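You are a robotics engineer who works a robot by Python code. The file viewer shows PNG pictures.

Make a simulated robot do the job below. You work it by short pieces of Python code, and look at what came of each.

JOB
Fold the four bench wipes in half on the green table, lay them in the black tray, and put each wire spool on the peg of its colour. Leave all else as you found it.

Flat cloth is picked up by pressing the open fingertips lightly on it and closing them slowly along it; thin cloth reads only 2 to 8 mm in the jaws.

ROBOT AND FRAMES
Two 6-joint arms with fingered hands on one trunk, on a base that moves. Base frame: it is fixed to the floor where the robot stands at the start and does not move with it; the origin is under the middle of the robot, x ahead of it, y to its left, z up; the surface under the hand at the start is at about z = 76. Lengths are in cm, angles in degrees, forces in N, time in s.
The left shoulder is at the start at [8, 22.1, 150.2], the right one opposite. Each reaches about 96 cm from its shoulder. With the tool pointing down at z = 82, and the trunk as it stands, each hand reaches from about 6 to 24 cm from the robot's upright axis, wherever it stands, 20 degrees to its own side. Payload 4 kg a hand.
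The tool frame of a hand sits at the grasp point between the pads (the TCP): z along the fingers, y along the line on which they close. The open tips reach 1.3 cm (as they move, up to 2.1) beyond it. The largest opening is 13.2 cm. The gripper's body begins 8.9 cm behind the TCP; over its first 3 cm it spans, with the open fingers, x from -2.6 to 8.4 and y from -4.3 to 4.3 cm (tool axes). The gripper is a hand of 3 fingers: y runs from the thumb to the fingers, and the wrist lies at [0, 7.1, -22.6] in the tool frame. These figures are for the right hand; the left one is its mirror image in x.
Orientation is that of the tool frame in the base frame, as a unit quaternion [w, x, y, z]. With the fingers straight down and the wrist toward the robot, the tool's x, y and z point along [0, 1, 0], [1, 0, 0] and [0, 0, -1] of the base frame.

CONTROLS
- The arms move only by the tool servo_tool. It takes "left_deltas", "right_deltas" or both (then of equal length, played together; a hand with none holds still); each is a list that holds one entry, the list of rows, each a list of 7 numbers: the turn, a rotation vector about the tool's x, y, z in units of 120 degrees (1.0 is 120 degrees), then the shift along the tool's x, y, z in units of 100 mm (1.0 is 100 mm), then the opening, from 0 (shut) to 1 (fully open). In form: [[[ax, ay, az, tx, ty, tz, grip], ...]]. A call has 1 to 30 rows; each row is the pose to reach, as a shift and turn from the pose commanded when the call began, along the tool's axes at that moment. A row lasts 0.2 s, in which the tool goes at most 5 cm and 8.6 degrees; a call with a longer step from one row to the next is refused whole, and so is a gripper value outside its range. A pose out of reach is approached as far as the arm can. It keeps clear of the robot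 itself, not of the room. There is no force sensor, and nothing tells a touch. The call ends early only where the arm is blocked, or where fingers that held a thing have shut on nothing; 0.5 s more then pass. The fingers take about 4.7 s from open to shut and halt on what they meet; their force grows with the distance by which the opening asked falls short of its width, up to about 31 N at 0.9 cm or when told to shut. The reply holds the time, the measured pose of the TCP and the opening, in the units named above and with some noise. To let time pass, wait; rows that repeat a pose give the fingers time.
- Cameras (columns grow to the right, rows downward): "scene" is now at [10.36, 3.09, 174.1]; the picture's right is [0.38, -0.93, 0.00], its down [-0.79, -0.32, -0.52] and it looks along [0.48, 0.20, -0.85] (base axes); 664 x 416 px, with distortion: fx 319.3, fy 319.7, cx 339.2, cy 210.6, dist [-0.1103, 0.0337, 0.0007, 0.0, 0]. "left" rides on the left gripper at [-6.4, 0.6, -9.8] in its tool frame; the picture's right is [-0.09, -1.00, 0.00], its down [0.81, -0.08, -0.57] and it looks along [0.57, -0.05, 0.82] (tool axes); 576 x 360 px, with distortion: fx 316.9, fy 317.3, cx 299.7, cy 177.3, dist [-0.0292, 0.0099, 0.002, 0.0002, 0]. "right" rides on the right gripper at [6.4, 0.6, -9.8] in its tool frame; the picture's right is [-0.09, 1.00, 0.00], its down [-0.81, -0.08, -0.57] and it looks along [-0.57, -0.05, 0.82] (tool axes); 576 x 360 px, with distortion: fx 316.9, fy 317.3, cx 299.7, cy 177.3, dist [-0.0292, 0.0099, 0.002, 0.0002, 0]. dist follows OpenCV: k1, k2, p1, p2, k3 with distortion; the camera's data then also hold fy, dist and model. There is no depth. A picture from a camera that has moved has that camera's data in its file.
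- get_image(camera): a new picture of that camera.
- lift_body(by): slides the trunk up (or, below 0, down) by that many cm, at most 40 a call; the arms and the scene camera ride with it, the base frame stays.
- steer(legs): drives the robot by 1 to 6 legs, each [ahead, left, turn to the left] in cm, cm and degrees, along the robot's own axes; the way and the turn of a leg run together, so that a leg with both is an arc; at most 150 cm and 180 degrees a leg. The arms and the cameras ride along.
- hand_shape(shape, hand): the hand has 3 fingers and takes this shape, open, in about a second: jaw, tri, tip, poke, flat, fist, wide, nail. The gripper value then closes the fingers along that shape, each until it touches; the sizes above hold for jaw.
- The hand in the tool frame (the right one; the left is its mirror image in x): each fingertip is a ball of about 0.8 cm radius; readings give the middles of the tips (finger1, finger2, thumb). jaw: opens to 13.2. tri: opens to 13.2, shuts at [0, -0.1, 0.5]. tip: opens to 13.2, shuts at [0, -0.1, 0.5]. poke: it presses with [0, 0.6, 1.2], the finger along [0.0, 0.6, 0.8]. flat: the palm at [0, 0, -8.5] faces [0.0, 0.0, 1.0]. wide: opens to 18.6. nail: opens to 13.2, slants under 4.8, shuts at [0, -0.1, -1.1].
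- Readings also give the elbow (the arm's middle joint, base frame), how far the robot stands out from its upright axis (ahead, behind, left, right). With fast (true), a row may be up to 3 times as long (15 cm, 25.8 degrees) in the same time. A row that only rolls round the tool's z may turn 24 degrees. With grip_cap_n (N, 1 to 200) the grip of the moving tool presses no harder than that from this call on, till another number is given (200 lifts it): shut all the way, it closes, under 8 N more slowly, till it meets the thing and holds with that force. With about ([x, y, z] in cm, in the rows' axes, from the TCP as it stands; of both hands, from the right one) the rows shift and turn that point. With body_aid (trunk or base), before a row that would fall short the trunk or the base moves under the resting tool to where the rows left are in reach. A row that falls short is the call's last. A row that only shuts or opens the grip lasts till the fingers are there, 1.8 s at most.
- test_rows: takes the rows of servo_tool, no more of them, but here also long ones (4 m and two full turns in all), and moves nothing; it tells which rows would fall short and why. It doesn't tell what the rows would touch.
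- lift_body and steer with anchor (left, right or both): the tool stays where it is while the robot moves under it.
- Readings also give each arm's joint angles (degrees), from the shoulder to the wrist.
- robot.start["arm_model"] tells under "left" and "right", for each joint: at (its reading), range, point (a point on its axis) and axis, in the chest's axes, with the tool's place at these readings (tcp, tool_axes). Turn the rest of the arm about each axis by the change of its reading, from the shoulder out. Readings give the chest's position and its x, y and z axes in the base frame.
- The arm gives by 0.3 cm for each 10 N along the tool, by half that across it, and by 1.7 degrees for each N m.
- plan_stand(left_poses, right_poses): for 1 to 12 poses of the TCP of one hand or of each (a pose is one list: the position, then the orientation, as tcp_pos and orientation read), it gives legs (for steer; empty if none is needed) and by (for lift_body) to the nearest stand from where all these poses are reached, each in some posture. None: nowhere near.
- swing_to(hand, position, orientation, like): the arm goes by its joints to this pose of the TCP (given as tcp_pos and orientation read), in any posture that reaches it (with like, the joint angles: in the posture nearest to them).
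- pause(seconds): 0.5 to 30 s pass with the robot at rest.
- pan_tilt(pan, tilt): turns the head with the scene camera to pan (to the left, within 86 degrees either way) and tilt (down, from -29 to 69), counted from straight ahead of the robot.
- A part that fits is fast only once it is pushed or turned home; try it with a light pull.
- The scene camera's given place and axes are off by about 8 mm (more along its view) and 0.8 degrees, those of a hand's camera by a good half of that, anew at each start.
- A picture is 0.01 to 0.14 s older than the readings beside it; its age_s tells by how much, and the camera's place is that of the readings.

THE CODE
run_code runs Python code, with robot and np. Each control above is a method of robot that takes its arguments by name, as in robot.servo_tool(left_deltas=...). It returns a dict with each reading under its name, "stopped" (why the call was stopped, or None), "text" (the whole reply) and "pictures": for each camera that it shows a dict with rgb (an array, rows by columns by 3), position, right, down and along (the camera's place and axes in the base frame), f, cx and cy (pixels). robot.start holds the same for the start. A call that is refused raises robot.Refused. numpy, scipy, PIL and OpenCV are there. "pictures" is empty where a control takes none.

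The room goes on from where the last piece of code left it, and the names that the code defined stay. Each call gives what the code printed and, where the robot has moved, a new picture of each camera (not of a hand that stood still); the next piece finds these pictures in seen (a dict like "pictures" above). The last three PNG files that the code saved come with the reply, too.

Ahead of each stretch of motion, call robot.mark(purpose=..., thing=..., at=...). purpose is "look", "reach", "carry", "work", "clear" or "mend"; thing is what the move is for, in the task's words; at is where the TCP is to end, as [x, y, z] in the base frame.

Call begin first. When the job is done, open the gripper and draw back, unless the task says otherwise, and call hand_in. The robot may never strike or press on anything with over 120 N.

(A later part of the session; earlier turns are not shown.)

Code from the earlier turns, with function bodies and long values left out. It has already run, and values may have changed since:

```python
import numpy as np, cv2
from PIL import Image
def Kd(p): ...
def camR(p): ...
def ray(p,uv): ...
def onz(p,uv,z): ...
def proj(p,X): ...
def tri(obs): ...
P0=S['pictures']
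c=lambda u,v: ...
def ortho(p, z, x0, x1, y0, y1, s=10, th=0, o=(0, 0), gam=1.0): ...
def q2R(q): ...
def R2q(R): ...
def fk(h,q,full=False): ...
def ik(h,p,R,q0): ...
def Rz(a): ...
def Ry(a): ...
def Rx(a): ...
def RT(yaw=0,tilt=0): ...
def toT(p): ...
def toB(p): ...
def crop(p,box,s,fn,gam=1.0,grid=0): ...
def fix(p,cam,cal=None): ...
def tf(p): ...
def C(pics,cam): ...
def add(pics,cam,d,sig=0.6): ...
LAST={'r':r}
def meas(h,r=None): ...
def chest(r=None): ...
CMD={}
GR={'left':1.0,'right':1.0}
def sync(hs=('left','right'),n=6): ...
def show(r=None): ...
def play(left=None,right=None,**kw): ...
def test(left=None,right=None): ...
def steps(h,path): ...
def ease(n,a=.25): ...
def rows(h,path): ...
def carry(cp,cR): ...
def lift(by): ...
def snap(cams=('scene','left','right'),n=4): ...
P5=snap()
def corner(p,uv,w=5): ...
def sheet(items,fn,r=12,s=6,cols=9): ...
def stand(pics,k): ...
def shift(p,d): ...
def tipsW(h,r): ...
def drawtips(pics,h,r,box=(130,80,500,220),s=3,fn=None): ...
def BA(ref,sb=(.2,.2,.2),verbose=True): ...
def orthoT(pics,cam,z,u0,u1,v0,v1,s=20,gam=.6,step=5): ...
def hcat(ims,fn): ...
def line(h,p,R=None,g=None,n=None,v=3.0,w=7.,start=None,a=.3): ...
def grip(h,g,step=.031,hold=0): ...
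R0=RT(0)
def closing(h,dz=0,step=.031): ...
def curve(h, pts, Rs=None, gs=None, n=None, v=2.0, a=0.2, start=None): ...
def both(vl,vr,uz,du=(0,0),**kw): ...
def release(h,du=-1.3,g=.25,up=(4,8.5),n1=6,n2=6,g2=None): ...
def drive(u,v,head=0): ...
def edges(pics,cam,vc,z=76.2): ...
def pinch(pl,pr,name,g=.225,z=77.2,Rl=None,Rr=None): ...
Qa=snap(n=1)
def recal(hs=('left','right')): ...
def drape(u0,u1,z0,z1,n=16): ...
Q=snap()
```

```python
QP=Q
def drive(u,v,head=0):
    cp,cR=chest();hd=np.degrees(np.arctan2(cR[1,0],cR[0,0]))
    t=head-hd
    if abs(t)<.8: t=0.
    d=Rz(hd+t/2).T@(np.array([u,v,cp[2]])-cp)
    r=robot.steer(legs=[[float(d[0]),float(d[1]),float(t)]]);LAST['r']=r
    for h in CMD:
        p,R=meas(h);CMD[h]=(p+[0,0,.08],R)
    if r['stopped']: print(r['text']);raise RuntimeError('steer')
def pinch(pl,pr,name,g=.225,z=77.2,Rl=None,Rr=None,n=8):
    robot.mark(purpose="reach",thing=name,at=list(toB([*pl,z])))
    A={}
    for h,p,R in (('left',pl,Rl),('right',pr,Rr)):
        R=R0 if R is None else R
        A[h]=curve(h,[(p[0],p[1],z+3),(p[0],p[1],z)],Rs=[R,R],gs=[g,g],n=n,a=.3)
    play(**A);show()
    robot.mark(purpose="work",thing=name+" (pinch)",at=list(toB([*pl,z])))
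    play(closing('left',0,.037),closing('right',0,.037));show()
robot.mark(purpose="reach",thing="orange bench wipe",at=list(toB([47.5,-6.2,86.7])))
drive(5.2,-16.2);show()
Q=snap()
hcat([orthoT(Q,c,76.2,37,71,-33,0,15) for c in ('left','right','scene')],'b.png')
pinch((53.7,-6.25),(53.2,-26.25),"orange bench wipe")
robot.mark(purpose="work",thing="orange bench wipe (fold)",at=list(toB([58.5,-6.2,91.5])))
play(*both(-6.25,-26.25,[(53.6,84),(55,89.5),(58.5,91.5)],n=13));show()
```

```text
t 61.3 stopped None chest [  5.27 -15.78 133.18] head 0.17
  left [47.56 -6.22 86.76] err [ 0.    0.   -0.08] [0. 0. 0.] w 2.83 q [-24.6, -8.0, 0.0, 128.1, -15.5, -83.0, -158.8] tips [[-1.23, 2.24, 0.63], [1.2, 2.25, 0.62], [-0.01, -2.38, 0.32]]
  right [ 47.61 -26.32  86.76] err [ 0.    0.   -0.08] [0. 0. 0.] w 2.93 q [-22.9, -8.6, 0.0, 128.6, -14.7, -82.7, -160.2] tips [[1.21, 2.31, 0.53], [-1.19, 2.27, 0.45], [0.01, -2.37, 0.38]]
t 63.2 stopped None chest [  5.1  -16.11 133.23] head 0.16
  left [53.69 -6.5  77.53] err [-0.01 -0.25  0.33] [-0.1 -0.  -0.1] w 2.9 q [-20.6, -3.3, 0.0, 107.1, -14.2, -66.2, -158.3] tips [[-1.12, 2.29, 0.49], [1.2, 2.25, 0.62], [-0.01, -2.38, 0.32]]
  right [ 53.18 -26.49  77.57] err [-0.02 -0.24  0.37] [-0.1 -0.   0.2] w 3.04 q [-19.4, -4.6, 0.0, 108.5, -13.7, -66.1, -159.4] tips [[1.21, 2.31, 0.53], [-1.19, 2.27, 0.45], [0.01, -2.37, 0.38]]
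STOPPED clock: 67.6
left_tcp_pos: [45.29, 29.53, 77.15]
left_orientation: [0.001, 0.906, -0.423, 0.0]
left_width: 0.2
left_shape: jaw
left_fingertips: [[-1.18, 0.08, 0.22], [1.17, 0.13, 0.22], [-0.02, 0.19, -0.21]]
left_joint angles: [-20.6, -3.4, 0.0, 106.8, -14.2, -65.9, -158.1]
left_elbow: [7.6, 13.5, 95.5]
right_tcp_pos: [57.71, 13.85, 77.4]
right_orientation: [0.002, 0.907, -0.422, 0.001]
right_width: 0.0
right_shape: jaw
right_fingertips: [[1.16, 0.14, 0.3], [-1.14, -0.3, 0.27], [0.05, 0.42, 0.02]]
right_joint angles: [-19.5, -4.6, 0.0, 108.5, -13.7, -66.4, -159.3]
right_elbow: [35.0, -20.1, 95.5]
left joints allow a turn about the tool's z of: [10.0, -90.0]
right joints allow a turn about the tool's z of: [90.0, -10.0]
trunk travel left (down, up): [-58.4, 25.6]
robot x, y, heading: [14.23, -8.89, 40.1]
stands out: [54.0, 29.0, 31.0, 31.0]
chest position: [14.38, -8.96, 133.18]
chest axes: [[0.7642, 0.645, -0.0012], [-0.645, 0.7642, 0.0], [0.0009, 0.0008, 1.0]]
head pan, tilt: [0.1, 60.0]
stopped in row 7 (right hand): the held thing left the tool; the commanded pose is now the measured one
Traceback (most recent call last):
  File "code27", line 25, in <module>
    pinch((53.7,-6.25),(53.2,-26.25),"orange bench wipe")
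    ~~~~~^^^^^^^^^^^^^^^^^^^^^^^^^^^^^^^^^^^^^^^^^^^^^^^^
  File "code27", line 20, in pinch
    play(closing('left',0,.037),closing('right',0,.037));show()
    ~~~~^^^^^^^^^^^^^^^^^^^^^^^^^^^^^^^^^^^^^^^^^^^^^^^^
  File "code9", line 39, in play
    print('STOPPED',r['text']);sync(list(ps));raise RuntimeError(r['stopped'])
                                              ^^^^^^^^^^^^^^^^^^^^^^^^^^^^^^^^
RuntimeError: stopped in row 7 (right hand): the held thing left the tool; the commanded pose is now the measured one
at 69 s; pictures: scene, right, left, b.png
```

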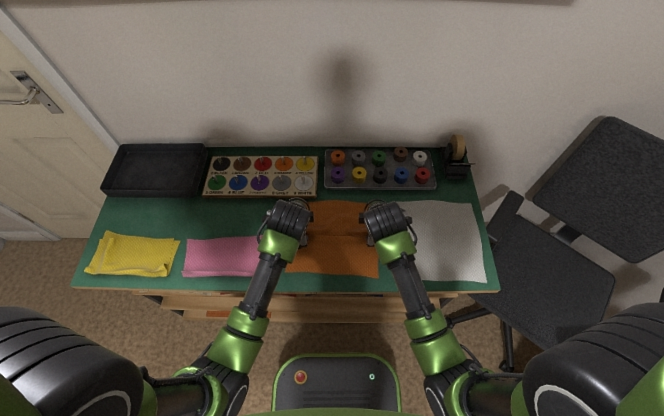

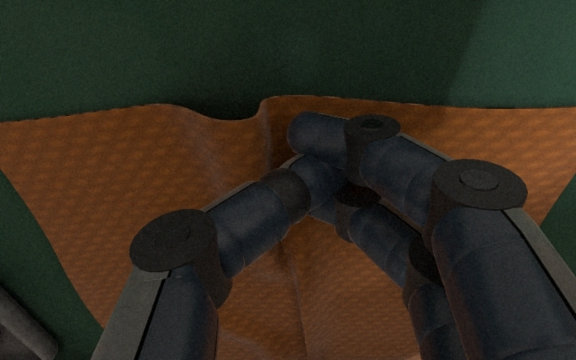

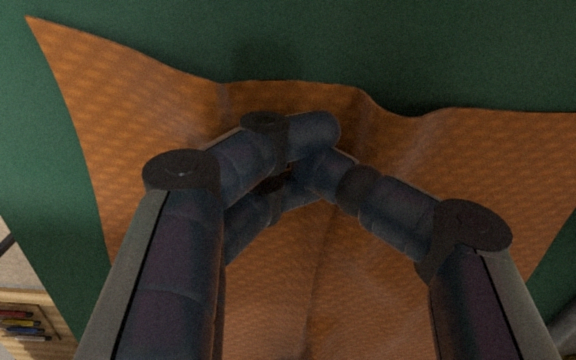

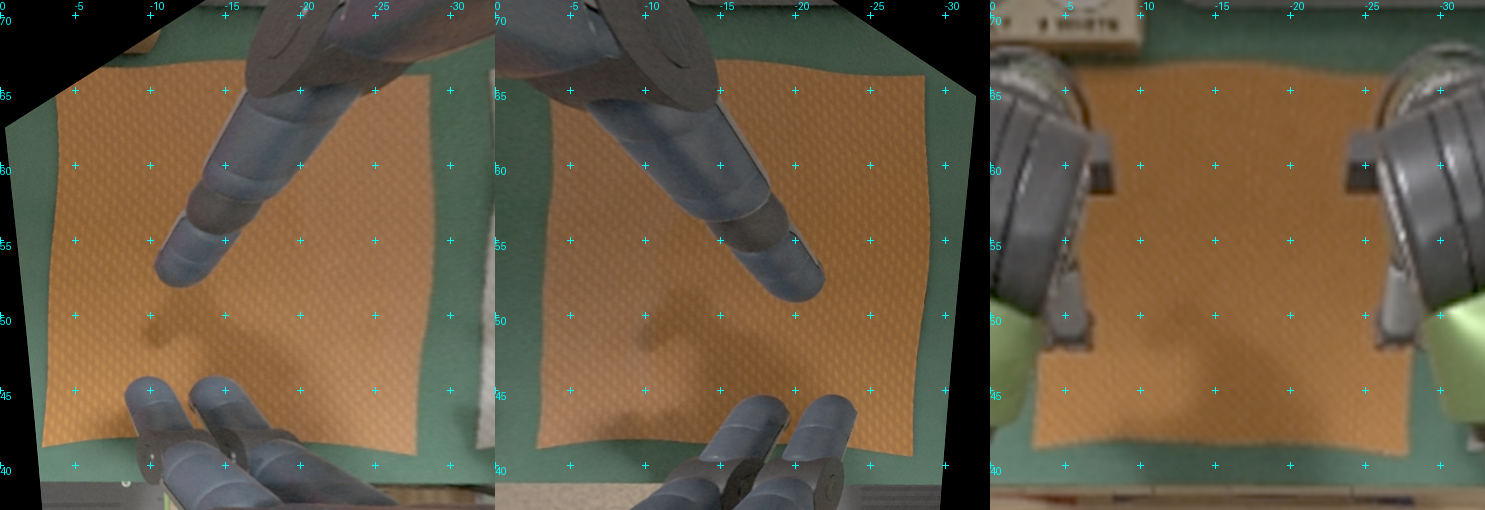

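```python
Q=snap()
hcat([crop(Q['right'],(150,60,430,300),3,None,.55),crop(Q['left'],(200,60,450,300),3,None,.55)],'a.png')
hcat([orthoT(Q,c,76.2,37,71,-33,0,15) for c in ('left','right','scene')],'b.png')
print(CMD,GR)
```

```text
{'left': (array([53.68, -6.49, 77.15]), array([[-0., -1., -0.],
       [-1.,  0., -0.],
       [ 0.,  0., -1.]])), 'right': (array([ 53.11, -26.49,  77.4 ]), array([[ 0., -1., -0.],
       [-1., -0., -0.],
       [ 0.,  0., -1.]]))} {'left': 0.0, 'right': 0.0}
at 72 s; pictures: a.png, b.png
```

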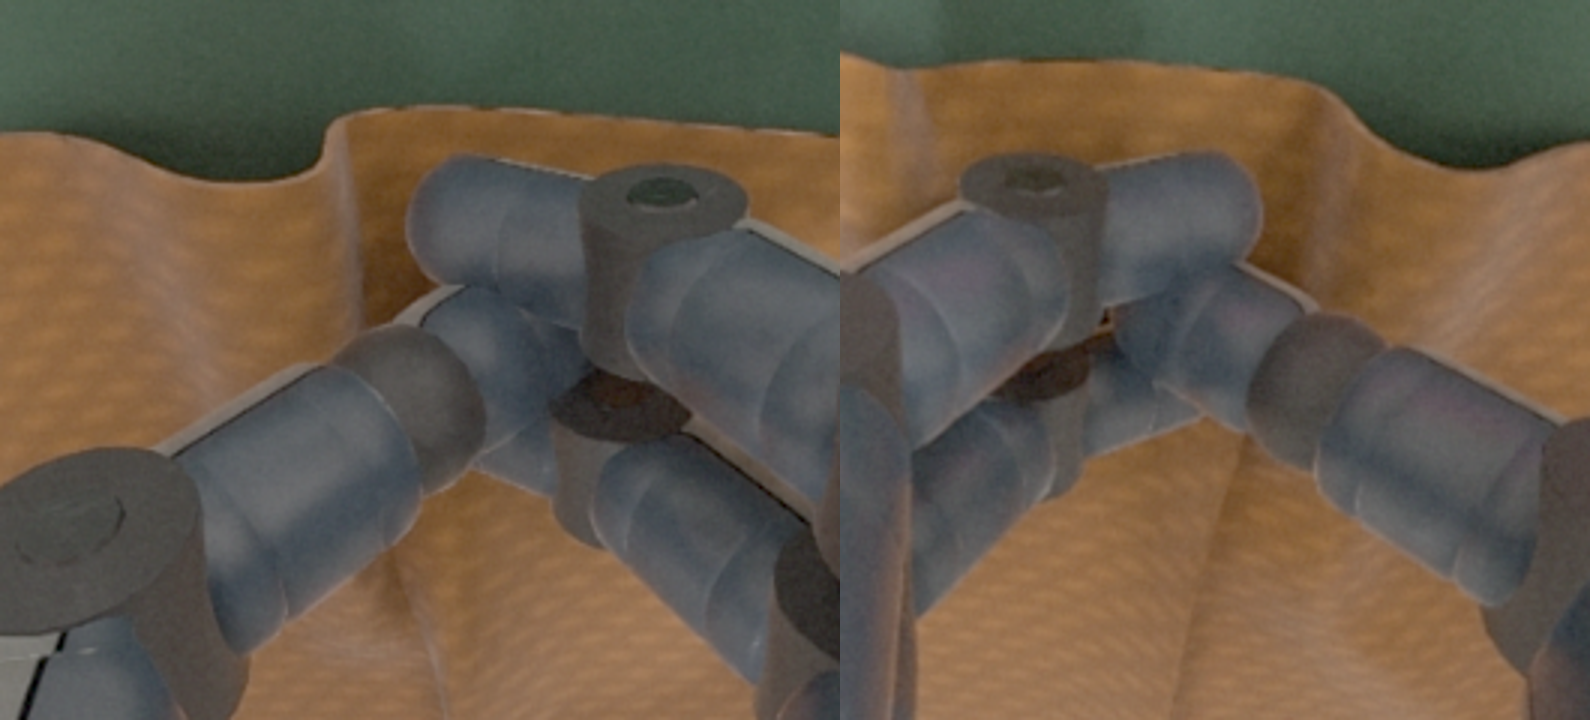

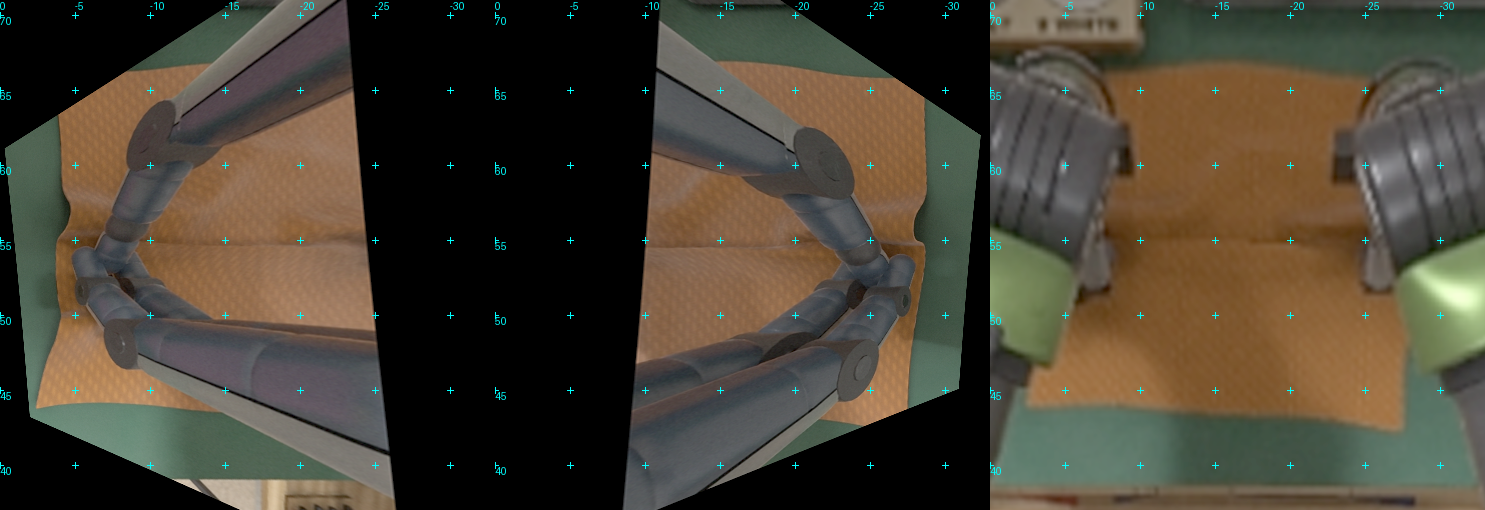

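```python
robot.mark(purpose="mend",thing="orange bench wipe (missed pinch)",at=list(toB([53.7,-6.5,77.2])))
A={}
for h in ('left','right'):
    p,R=CMD[h];p=np.array([p[0],p[1],77.2])
    A[h]=[(p,R,.045*(i+1)) for i in range(5)]
    A[h]+=line(h,p+[0,0,-.03],RT(0,-3),.3,n=2,start=A[h][-1])
play(**A);show()
Q=snap()
hcat([orthoT(Q,c,76.2,37,71,-33,0,15) for c in ('left','right','scene')],'b.png')
```

```text
t 77.6 stopped None chest [  5.1  -16.14 133.2 ] head 0.16
  left [53.55 -6.55 77.51] err [-0.13 -0.06  0.34] [-0.  -0.2  0.1] w 3.94 q [-20.0, -1.7, 0.0, 106.0, -12.6, -69.3, -159.4] tips [[-1.16, 2.74, 0.49], [1.23, 2.78, 0.49], [0.05, -2.62, 0.3]]
  right [ 52.96 -26.49  77.4 ] err [-0.15 -0.01  0.23] [-0.1 -0.1  0.1] w 1.42 q [-18.9, -3.1, 0.0, 107.3, -12.2, -69.1, -160.3] tips [[1.26, 1.42, 0.4], [-1.19, 1.53, 0.38], [-0.04, -0.84, 0.19]]
at 78 s; pictures: scene, right, left, b.png
```

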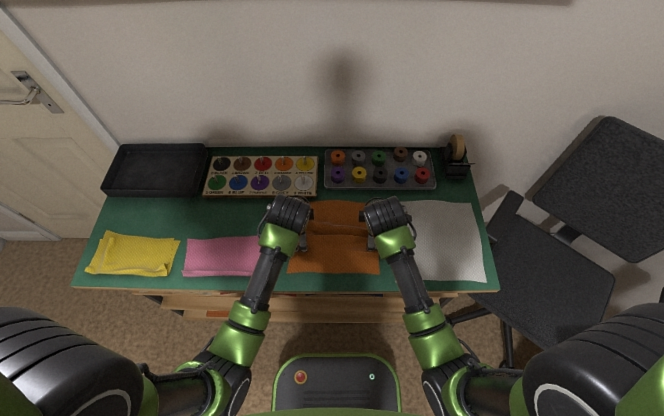

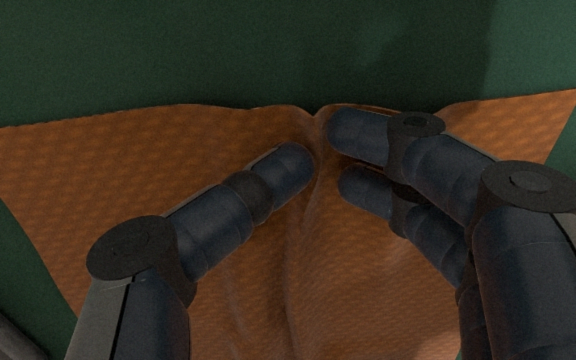

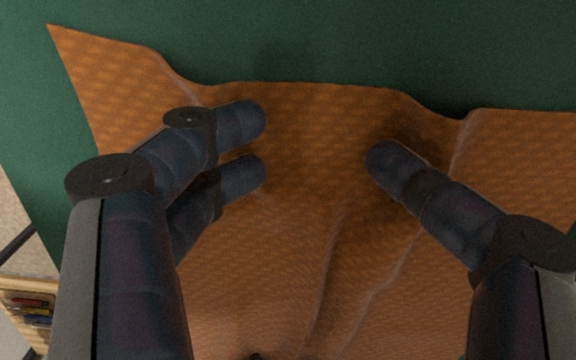

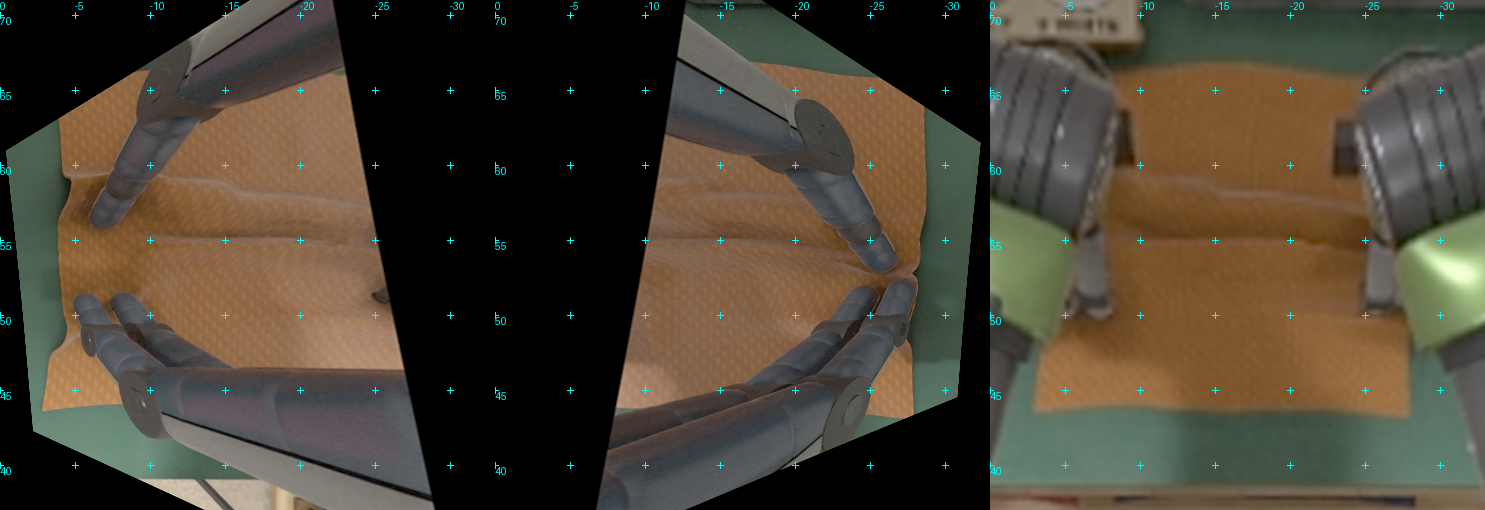

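```python
RL=RT(0,-3)
A={}
for h,(u,v) in (('left',(54.8,-6.3)),('right',(54.3,-26.1))):
    p=CMD[h][0]
    A[h]=curve(h,[p+[0,0,1.8],(u,v,79.3)],Rs=[RL,RL],gs=[.3,.29],n=5)
play(**A);show()
Q=snap()
hcat([orthoT(Q,c,76.2,37,71,-33,0,15) for c in ('left','right','scene')],'b.png')
```

```text
t 79.7 stopped None chest [  5.31 -16.12 133.18] head 0.17
  left [54.73 -6.33 79.33] err [-0.07 -0.03  0.03] [-0.1 -0.   0.1] w 3.83 q [-19.2, 0.2, 0.0, 107.2, -11.8, -72.2, -161.0] tips [[-1.28, 2.71, 0.46], [1.2, 2.65, 0.52], [-0.01, -2.85, 0.36]]
  right [ 54.26 -26.09  79.31] err [-0.04  0.01  0.01] [-0.1 -0.   0.1] w 3.87 q [-18.9, -0.7, 0.0, 108.2, -11.9, -72.3, -161.1] tips [[1.21, 2.65, 0.53], [-1.15, 2.64, 0.53], [-0.04, -2.87, 0.38]]
at 80 s; pictures: scene, right, left, b.png
```

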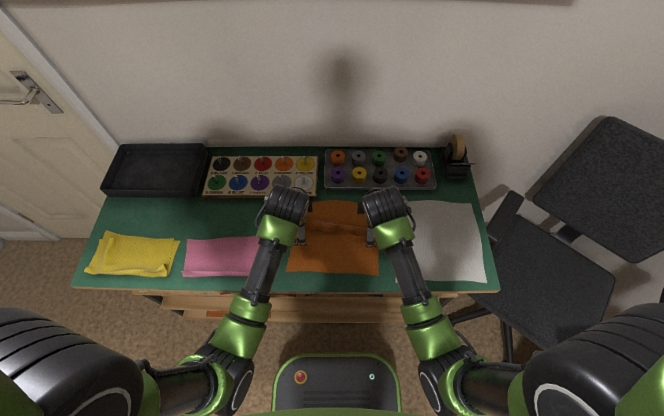

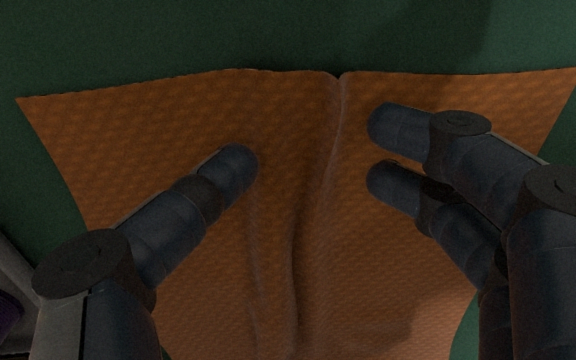

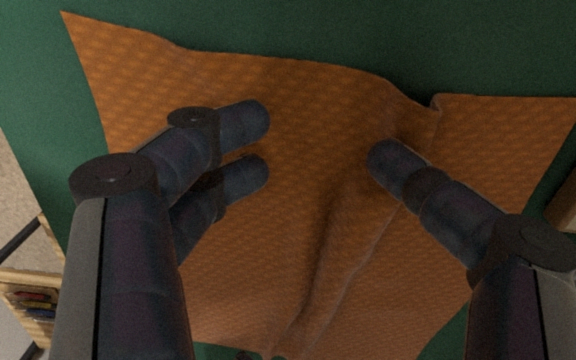

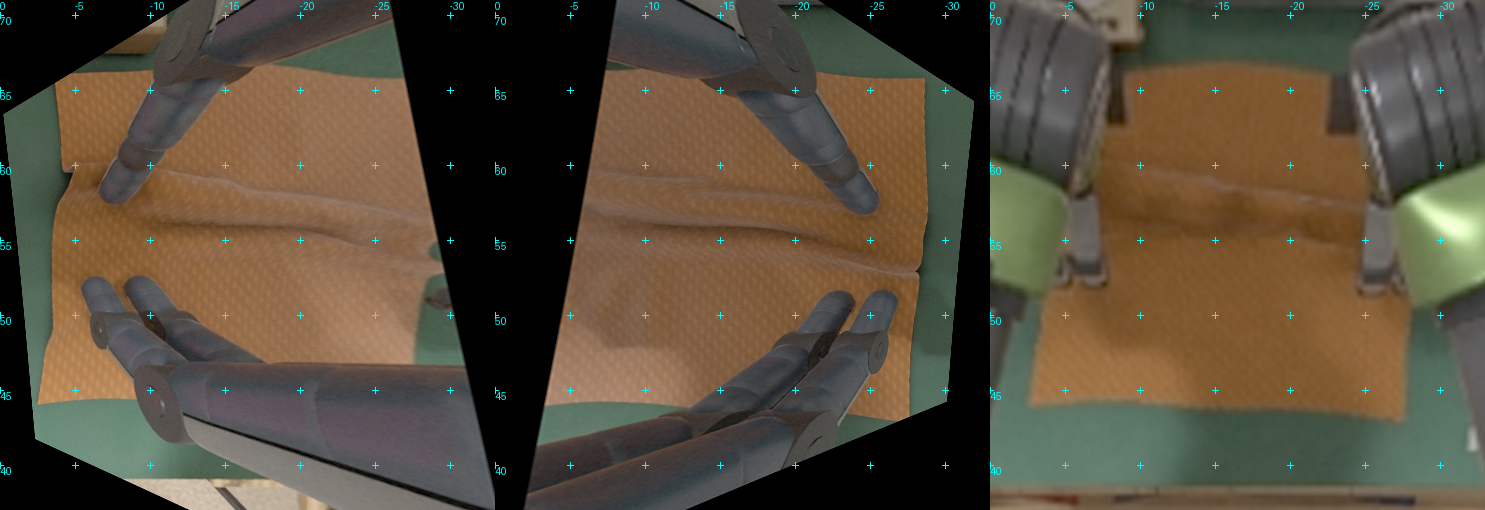

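```python
def pinch(pl,pr,name,g=.29,z=77.15,n=8,via=3,mark=True):
    if mark: robot.mark(purpose="reach",thing=name,at=list(toB([*pl,z])))
    A={}
    for h,p in (('left',pl),('right',pr)):
        A[h]=curve(h,[(p[0],p[1],z+via),(p[0],p[1],z)],Rs=[RL,RL],gs=[g,g],n=n,a=.3)
    play(**A);show()
    if mark: robot.mark(purpose="work",thing=name+" (pinch)",at=list(toB([*pl,z])))
    play(closing('left',0,.034),closing('right',0,.034));show()
pinch((56.2,-6.3),(54.6,-26.1),"orange bench wipe",n=4,via=1.3,mark=False)
Q=snap(n=2)
hcat([orthoT(Q,c,76.2,37,71,-33,0,15) for c in ('left','right','scene')],'b.png')
```

```text
t 81.1 stopped None chest [  5.16 -16.12 133.21] head 0.17
  left [56.35 -6.32 77.58] err [ 0.15 -0.02  0.43] [-0.1 -0.6  0.1] w 3.89 q [-18.4, 1.9, 0.0, 102.1, -11.8, -68.2, -160.9] tips [[-1.28, 2.71, 0.46], [1.14, 2.67, 0.48], [0.07, -2.67, 0.31]]
  right [ 54.66 -26.07  77.61] err [0.06 0.03 0.46] [ 0.  -0.8  0.1] w 3.89 q [-18.8, -0.9, 0.0, 105.2, -12.3, -68.5, -160.3] tips [[1.21, 2.65, 0.53], [-1.15, 2.64, 0.53], [-0.03, -2.67, 0.36]]
t 85.2 stopped None chest [  5.22 -16.12 133.19] head 0.17
  left [56.2  -6.34 77.36] err [ 0.   -0.04  0.21] [-0.1 -0.   0.1] w 0.4 q [-18.5, 1.9, 0.0, 101.9, -11.6, -68.5, -160.9] tips [[-1.12, 0.57, 0.28], [1.15, 0.15, 0.13], [-0.07, 0.0, -0.21]]
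  right [ 54.51 -26.06  77.34] err [-0.09  0.04  0.19] [ 0.  -0.1  0. ] w 1.01 q [-18.8, -0.8, 0.0, 104.9, -12.0, -68.9, -160.4] tips [[1.18, 0.91, 0.33], [-1.21, 0.67, 0.35], [0.09, -0.39, -0.11]]
at 85 s; pictures: scene, right, left, b.png
```

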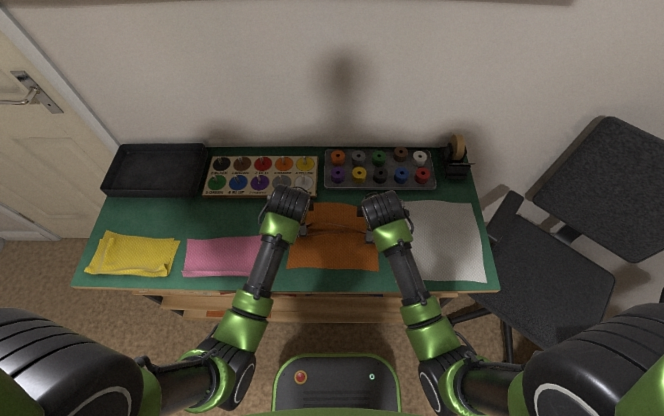

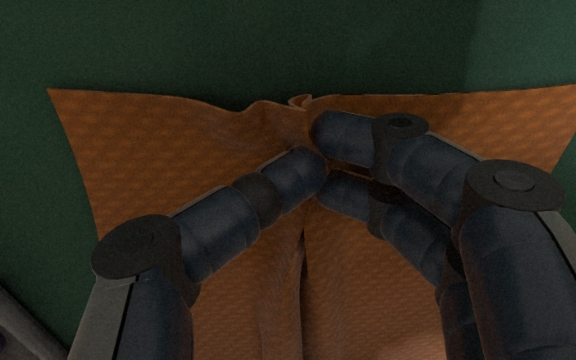

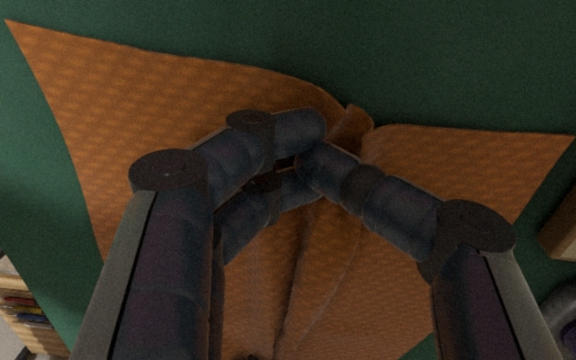

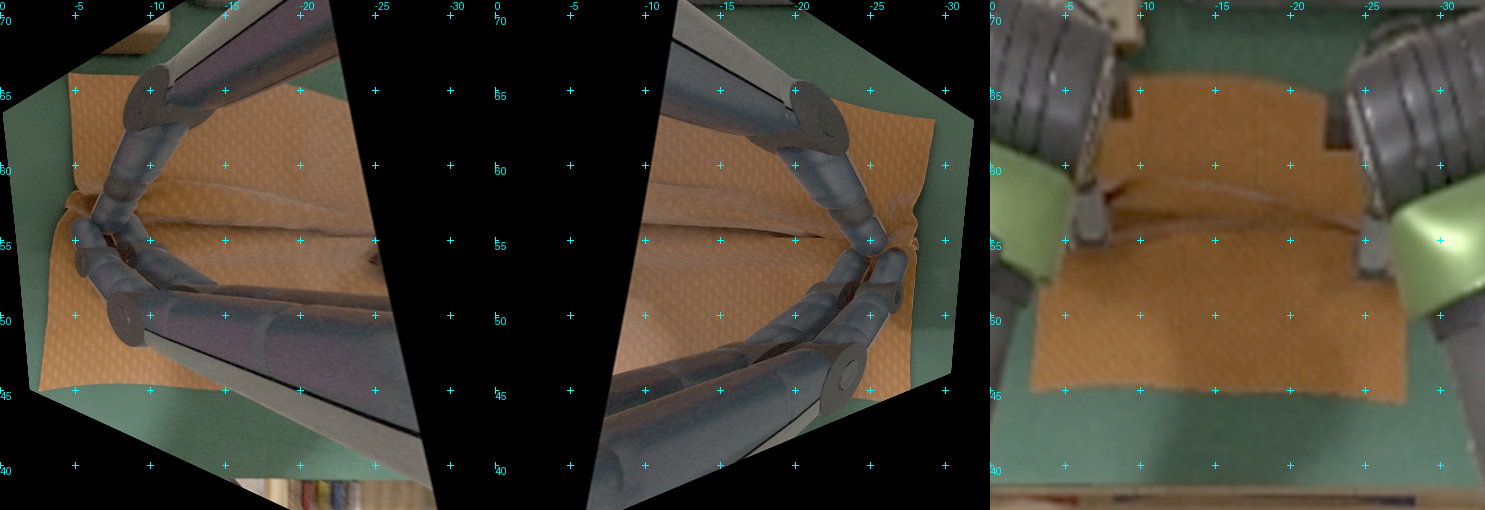

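```python
robot.mark(purpose="work",thing="orange bench wipe (fold)",at=list(toB([58.5,-6.3,91.5])))
L=curve('left',[(56,-6.3,84),(56.3,-6.3,89.5),(58.5,-6.3,91.5)],n=13)
Rr=curve('right',[(54.8,-26.1,84),(56,-26.1,89.5),(58.5,-26.1,91.5)],n=13)
play(L,Rr);show()
```

```text
t 88.2 stopped None chest [  5.41 -16.12 133.18] head 0.17
  left [58.45 -6.28 91.5 ] err [-0.05  0.02  0.  ] [-0.1  0.1  0.1] w 0.25 q [-17.4, 11.8, 0.0, 114.6, -10.2, -90.6, -166.1] tips [[-1.08, 0.25, 0.2], [1.15, 0.15, 0.13], [-0.03, 0.03, -0.2]]
  right [ 58.39 -26.05  91.49] err [-0.11  0.05 -0.01] [-0.1 -0.   0.2] w 0.79 q [-17.1, 11.5, 0.0, 115.0, -10.3, -90.7, -166.4] tips [[1.22, 0.75, 0.34], [-1.21, 0.67, 0.35], [0.0, -0.25, -0.13]]
at 88 s; pictures: scene, right, left
```

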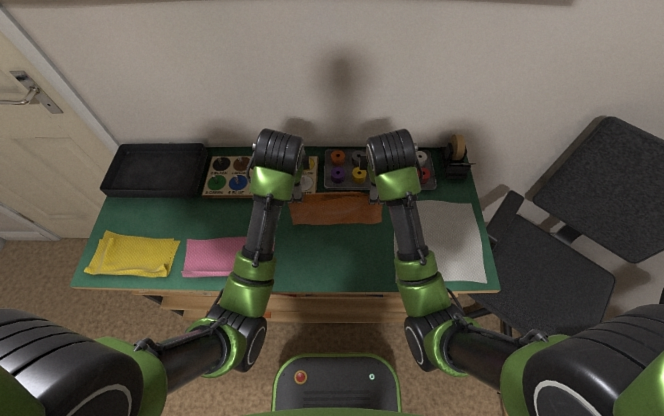

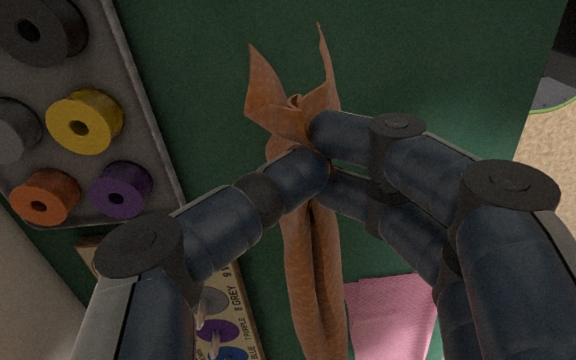

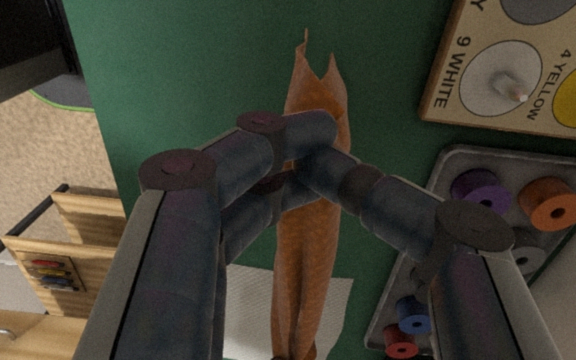

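```python
PH1=snap(n=2)
robot.mark(purpose="work",thing="orange bench wipe (lay it folded)",at=list(toB([43.5,-6.3,78.3])))
play(*drape(58.5,43.5,91.5,78.3))
robot.mark(purpose="clear",thing="orange bench wipe",at=list(toB([47.5,-6.3,86.8])))
play(release('left',g=.225,g2=.31),release('right',g=.225,g2=.31));show()
Q=snap()
hcat([orthoT(Q,c,76.4,37,61,-33,0,15) for c in ('left','right','scene')],'a.png')
```

```text
t 96.5 stopped None chest [  5.26 -16.11 133.18] head 0.17
  left [47.47 -6.28 86.81] err [-0.03  0.02  0.01] [-0.1  0.1  0.1] w 4.01 q [-23.4, -6.3, 0.0, 127.1, -13.7, -86.2, -160.1] tips [[-1.21, 2.78, 0.52], [1.25, 2.85, 0.49], [0.06, -3.01, 0.39]]
  right [ 47.43 -26.05  86.88] err [-0.07  0.05  0.08] [-0.1 -0.   0.1] w 3.89 q [-23.1, -6.6, 0.0, 127.5, -13.7, -86.3, -160.3] tips [[1.23, 2.88, 0.6], [-1.17, 2.85, 0.67], [0.01, -2.85, 0.38]]
at 97 s; pictures: scene, right, left, a.png
```

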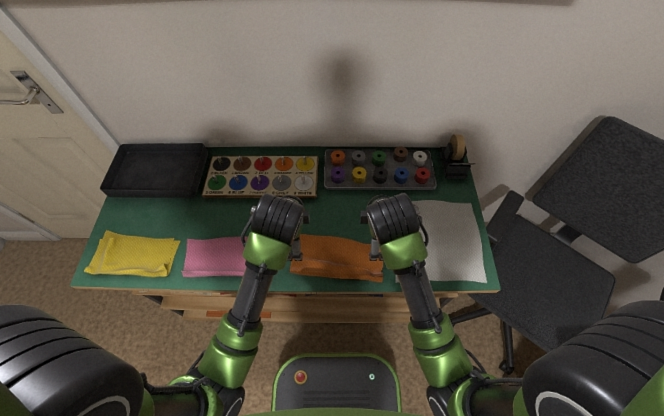

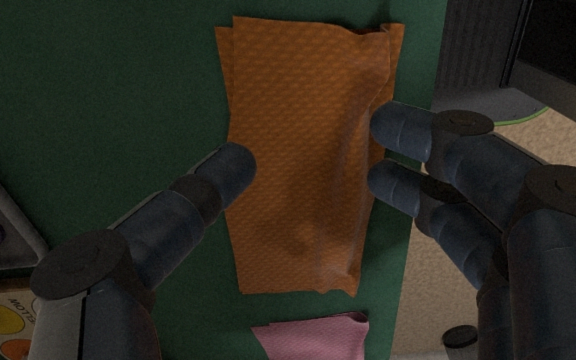

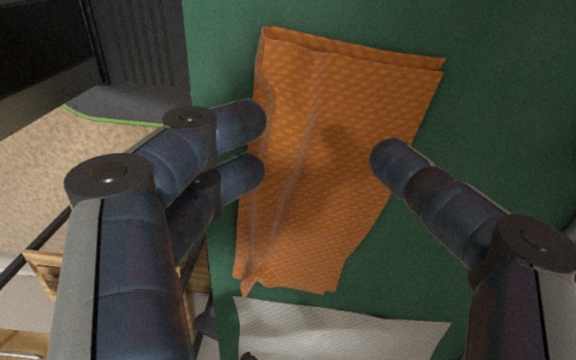

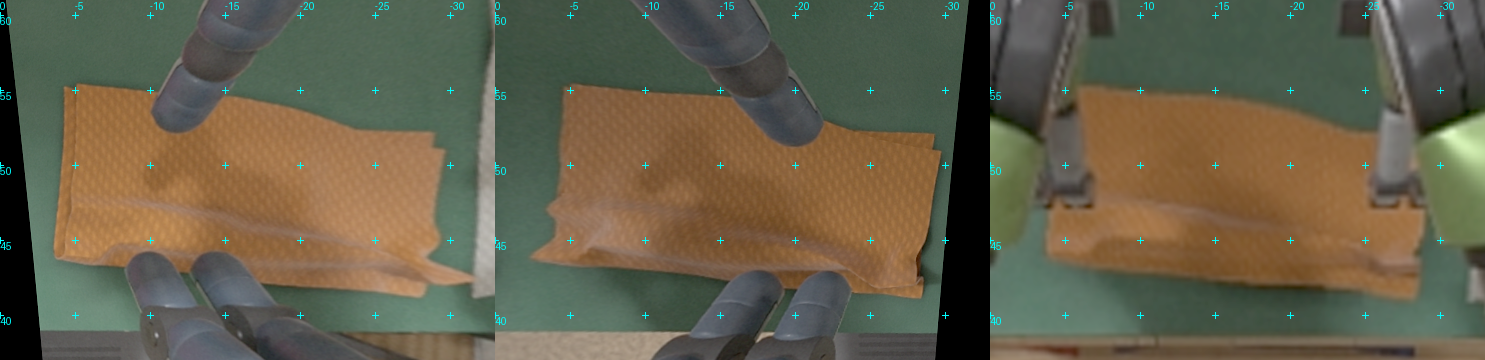

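```python
QO=Q
s=C(Q,'scene')
print('wheel',onz(s,[(508,368),(460,322)],3),'seat',onz(s,[(570,348),(495,290),(612,280)],47))
s0=C(P0,'scene')
for z in (60,76): print('side table',z,onz(s0,[(556,293),(535,312),(600,410),(664,248)],z))
print('wheel0',onz(s0,[(430,293),(520,392)],3))
crop(Q['scene'],(380,200,664,416),4,'a.png',.6,20)
crop(P0['scene'],(400,200,664,416),4,'b.png',.6,20)
```

```text
wheel [[ 22.9  -94.54   3.  ]
 [ 44.22 -75.48   3.  ]] seat [[  25.89  -96.04   47.  ]
 [  46.82  -73.84   47.  ]
 [  49.39 -122.11   47.  ]]
side table 60 [[  15.77  -95.31   60.  ]
 [  12.53  -82.82   60.  ]
 [ -22.24  -84.84   60.  ]
 [  15.57 -155.48   60.  ]]
side table 76 [[  14.86  -82.69   76.  ]
 [  12.07  -71.94   76.  ]
 [ -17.87  -73.67   76.  ]
 [  14.68 -134.49   76.  ]]
wheel0 [[ 43.74 -70.09   3.  ]
 [-16.96 -90.97   3.  ]]
at 97 s; pictures: a.png, b.png
```

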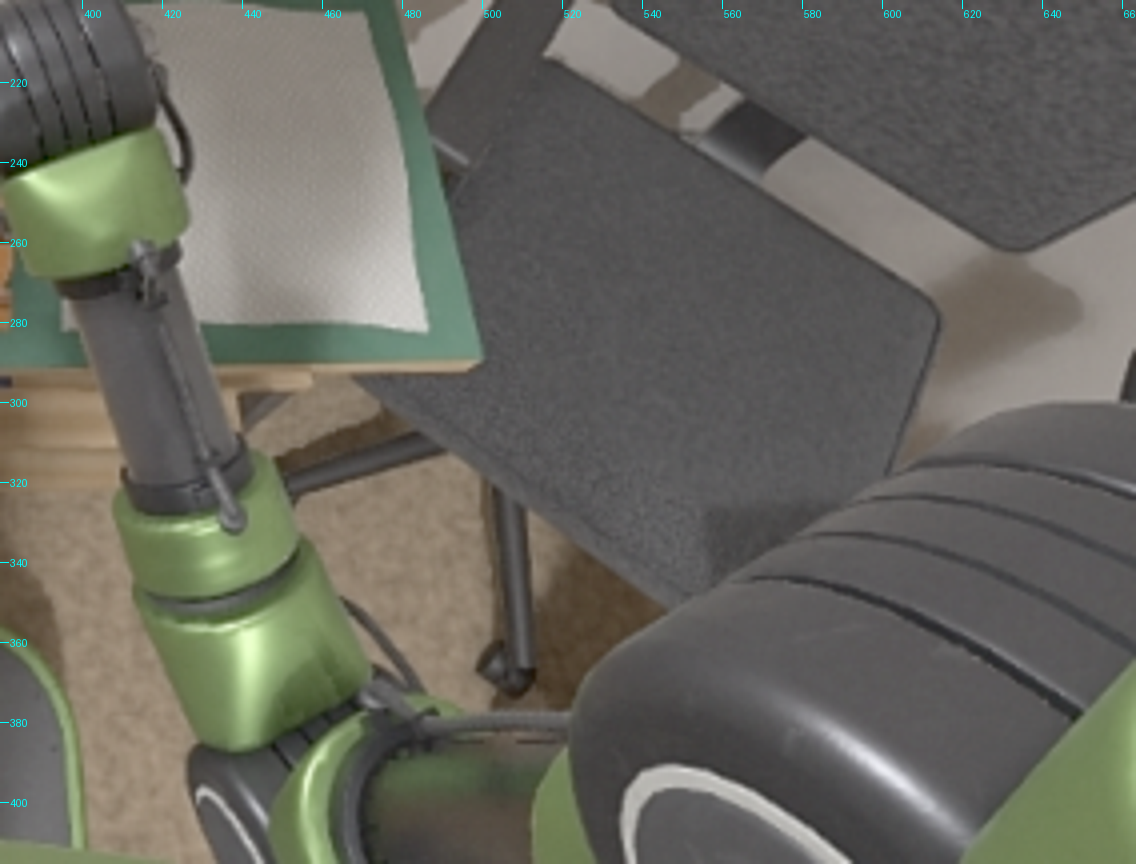

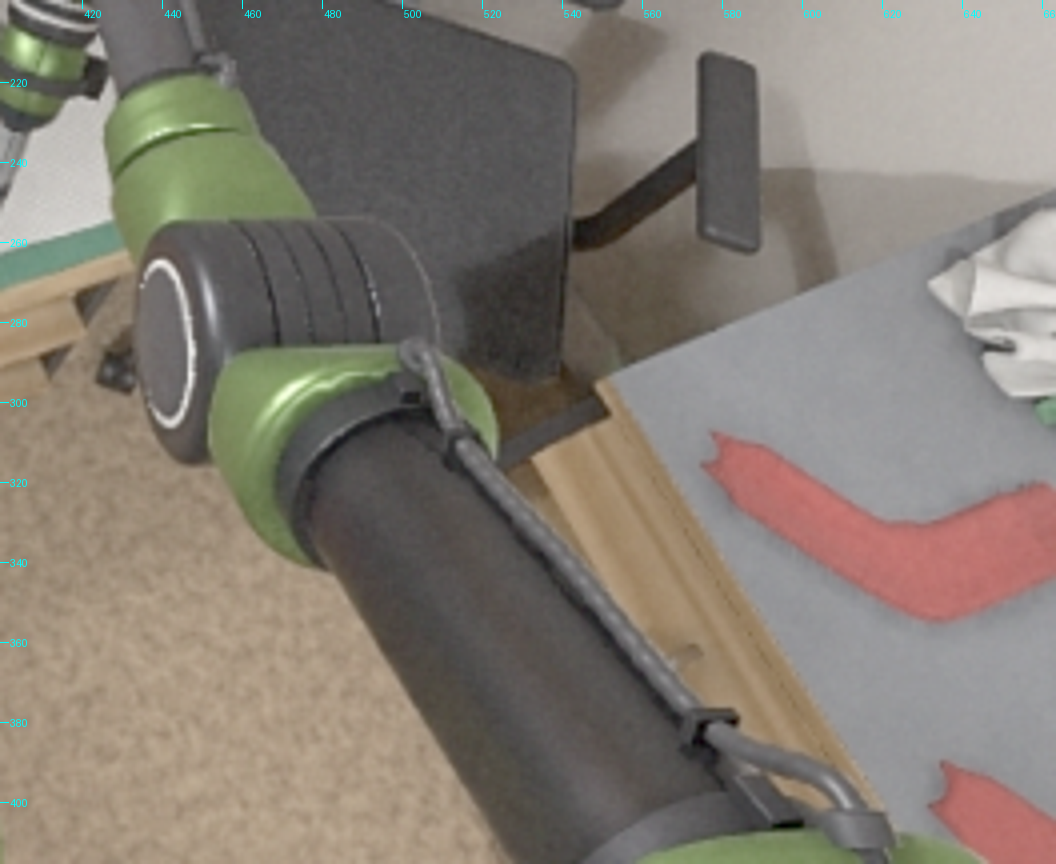

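```python
robot.mark(purpose="reach",thing="white bench wipe",at=list(toB([47.5,-35,86.8])))
drive(5.2,-44.0);show()
Q=snap(n=2)
hcat([orthoT(Q,c,76.2,37,71,-62,-29,15) for c in ('left','right','scene')],'b.png')
pinch((53.7,-35.2),(53.2,-55.2),"white bench wipe",g=.275)
```

```text
t 99.0 stopped None chest [  5.23 -43.94 133.18] head 0.26
  left [ 47.44 -34.02  86.83] err [ 0.    0.   -0.08] [0. 0. 0.] w 4.01 q [-23.5, -6.3, 0.0, 127.1, -13.7, -86.2, -160.1] tips [[-1.21, 2.78, 0.52], [1.25, 2.85, 0.49], [0.06, -3.01, 0.39]]
  right [ 47.41 -53.78  86.82] err [ 0.    0.   -0.08] [0. 0. 0.] w 3.89 q [-23.1, -6.7, 0.0, 127.5, -13.7, -86.1, -160.3] tips [[1.23, 2.88, 0.6], [-1.17, 2.85, 0.67], [0.01, -2.85, 0.38]]
t 100.9 stopped None chest [  5.05 -43.83 133.23] head 0.26
  left [ 53.79 -35.11  77.56] err [0.09 0.09 0.41] [-0.1 -0.6  0.1] w 3.73 q [-21.3, -1.0, 0.0, 105.3, -13.6, -69.0, -157.9] tips [[-1.21, 2.66, 0.47], [1.14, 2.75, 0.48], [0.01, -2.68, 0.39]]
  right [ 53.36 -55.11  77.63] err [0.16 0.09 0.48] [ 0.  -0.8  0.2] w 3.71 q [-17.3, -3.3, 0.0, 107.8, -11.3, -68.4, -161.9] tips [[1.23, 2.55, 0.51], [-1.24, 2.66, 0.5], [0.08, -2.57, 0.45]]
t 105.1 stopped None chest [  5.17 -43.83 133.19] head 0.27
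  left [ 53.72 -35.16  77.26] err [0.02 0.04 0.11] [-0.1 -0.   0.1] w 0.65 q [-21.4, -0.9, 0.0, 104.9, -13.4, -69.3, -157.9] tips [[-1.18, 0.72, 0.37], [1.13, 0.38, 0.16], [0.06, -0.1, -0.19]]
  right [ 53.27 -55.05  77.28] err [0.07 0.15 0.13] [-0.  -0.2  0.2] w 0.86 q [-17.3, -3.3, 0.0, 107.4, -11.2, -68.6, -161.8] tips [[1.21, 0.62, 0.19], [-1.2, 0.59, 0.15], [0.01, -0.31, -0.14]]
at 105 s; pictures: scene, right, left, b.png
```

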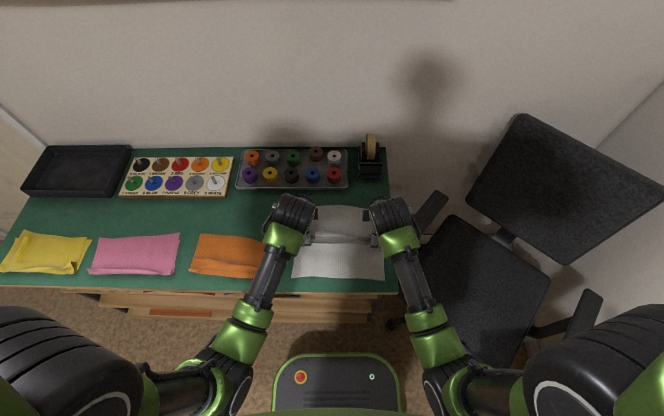

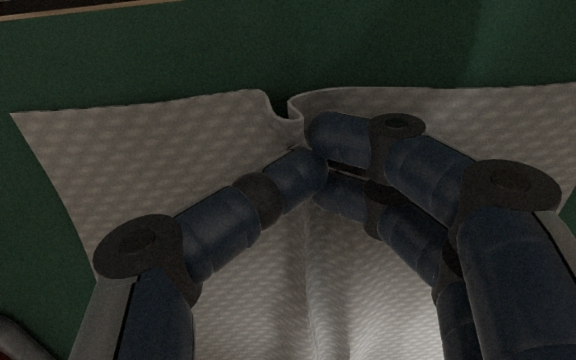

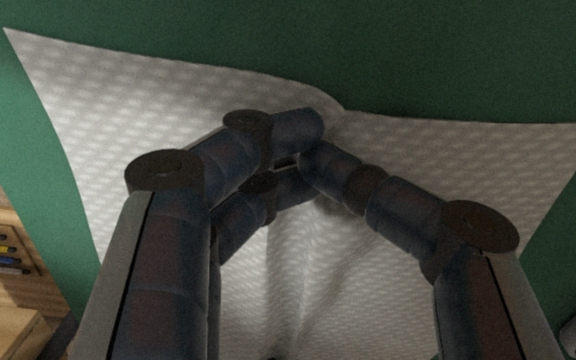

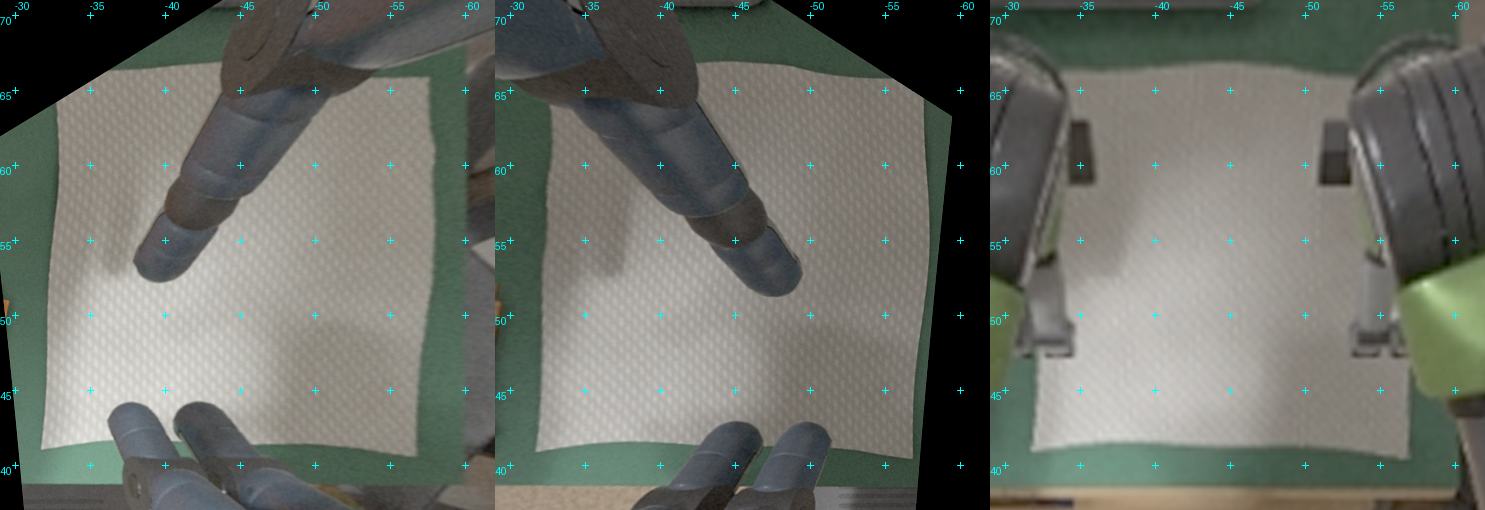

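```python
robot.mark(purpose="work",thing="white bench wipe (fold)",at=list(toB([58.5,-35.2,91.5])))
play(*both(-35.2,-55.2,[(53.6,84),(55,89.5),(58.5,91.5)],n=13));show()
PH2=snap(n=1)
hcat([Image.fromarray(PH2[c]['rgb']) for c in ('left','right')],'b.png')
assert min(LAST['r']['left_width'],LAST['r']['right_width'])>.1
robot.mark(purpose="work",thing="white bench wipe (lay it folded)",at=list(toB([43.5,-35.2,78.3])))
play(*drape(58.5,43.5,91.5,78.3))
robot.mark(purpose="clear",thing="white bench wipe",at=list(toB([44,-35.2,83.8])))
play(release('left',g=.225,g2=.25,up=(0.3,5.5),n2=4),release('right',g=.225,g2=.25,up=(0.3,5.5),n2=4));show()
Q=snap()
hcat([orthoT(Q,c,76.4,37,61,-62,-29,15) for c in ('left','right','scene')],'a.png')
```

```text
STOPPED clock: 107.4
left_tcp_pos: [64.4, 8.22, 88.63]
left_orientation: [0.024, 0.906, -0.422, -0.01]
left_width: 0.0
left_shape: jaw
left_fingertips: [[-1.22, 0.35, 0.53], [1.14, 0.27, 0.56], [-0.06, -0.08, 0.07]]
left_joint angles: [-20.9, 5.3, 0.0, 117.7, -12.2, -87.7, -162.7]
left_elbow: [30.7, -5.9, 96.2]
right_tcp_pos: [77.29, -7.08, 88.65]
right_orientation: [0.024, 0.907, -0.42, -0.011]
right_width: 0.79
right_shape: jaw
right_fingertips: [[1.21, 0.62, 0.19], [-1.21, 0.62, 0.27], [0.01, -0.31, -0.14]]
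right_joint angles: [-16.7, 3.8, 0.0, 119.5, -10.0, -87.4, -166.2]
right_elbow: [55.9, -36.7, 96.0]
left joints allow a turn about the tool's z of: [10.0, -60.0]
right joints allow a turn about the tool's z of: [60.0, 0.0]
trunk travel left (down, up): [-58.4, 25.6]
robot x, y, heading: [31.92, -30.56, 40.1]
stands out: [55.0, 29.0, 31.0, 31.0]
chest position: [32.27, -30.14, 133.18]
chest axes: [[0.763, 0.6463, -0.0022], [-0.6463, 0.763, 0.0001], [0.0017, 0.0014, 1.0]]
head pan, tilt: [0.1, 60.0]
stopped in row 9 (left hand): the held thing left the tool; the commanded pose is now the measured one
Traceback (most recent call last):
  File "code36", line 3, in <module>
    play(*both(-35.2,-55.2,[(53.6,84),(55,89.5),(58.5,91.5)],n=13));show()
    ~~~~^^^^^^^^^^^^^^^^^^^^^^^^^^^^^^^^^^^^^^^^^^^^^^^^^^^^^^^^^^^
  File "code9", line 39, in play
    print('STOPPED',r['text']);sync(list(ps));raise RuntimeError(r['stopped'])
                                              ^^^^^^^^^^^^^^^^^^^^^^^^^^^^^^^^
RuntimeError: stopped in row 9 (left hand): the held thing left the tool; the commanded pose is now the measured one
at 108 s; pictures: scene, right, left
```

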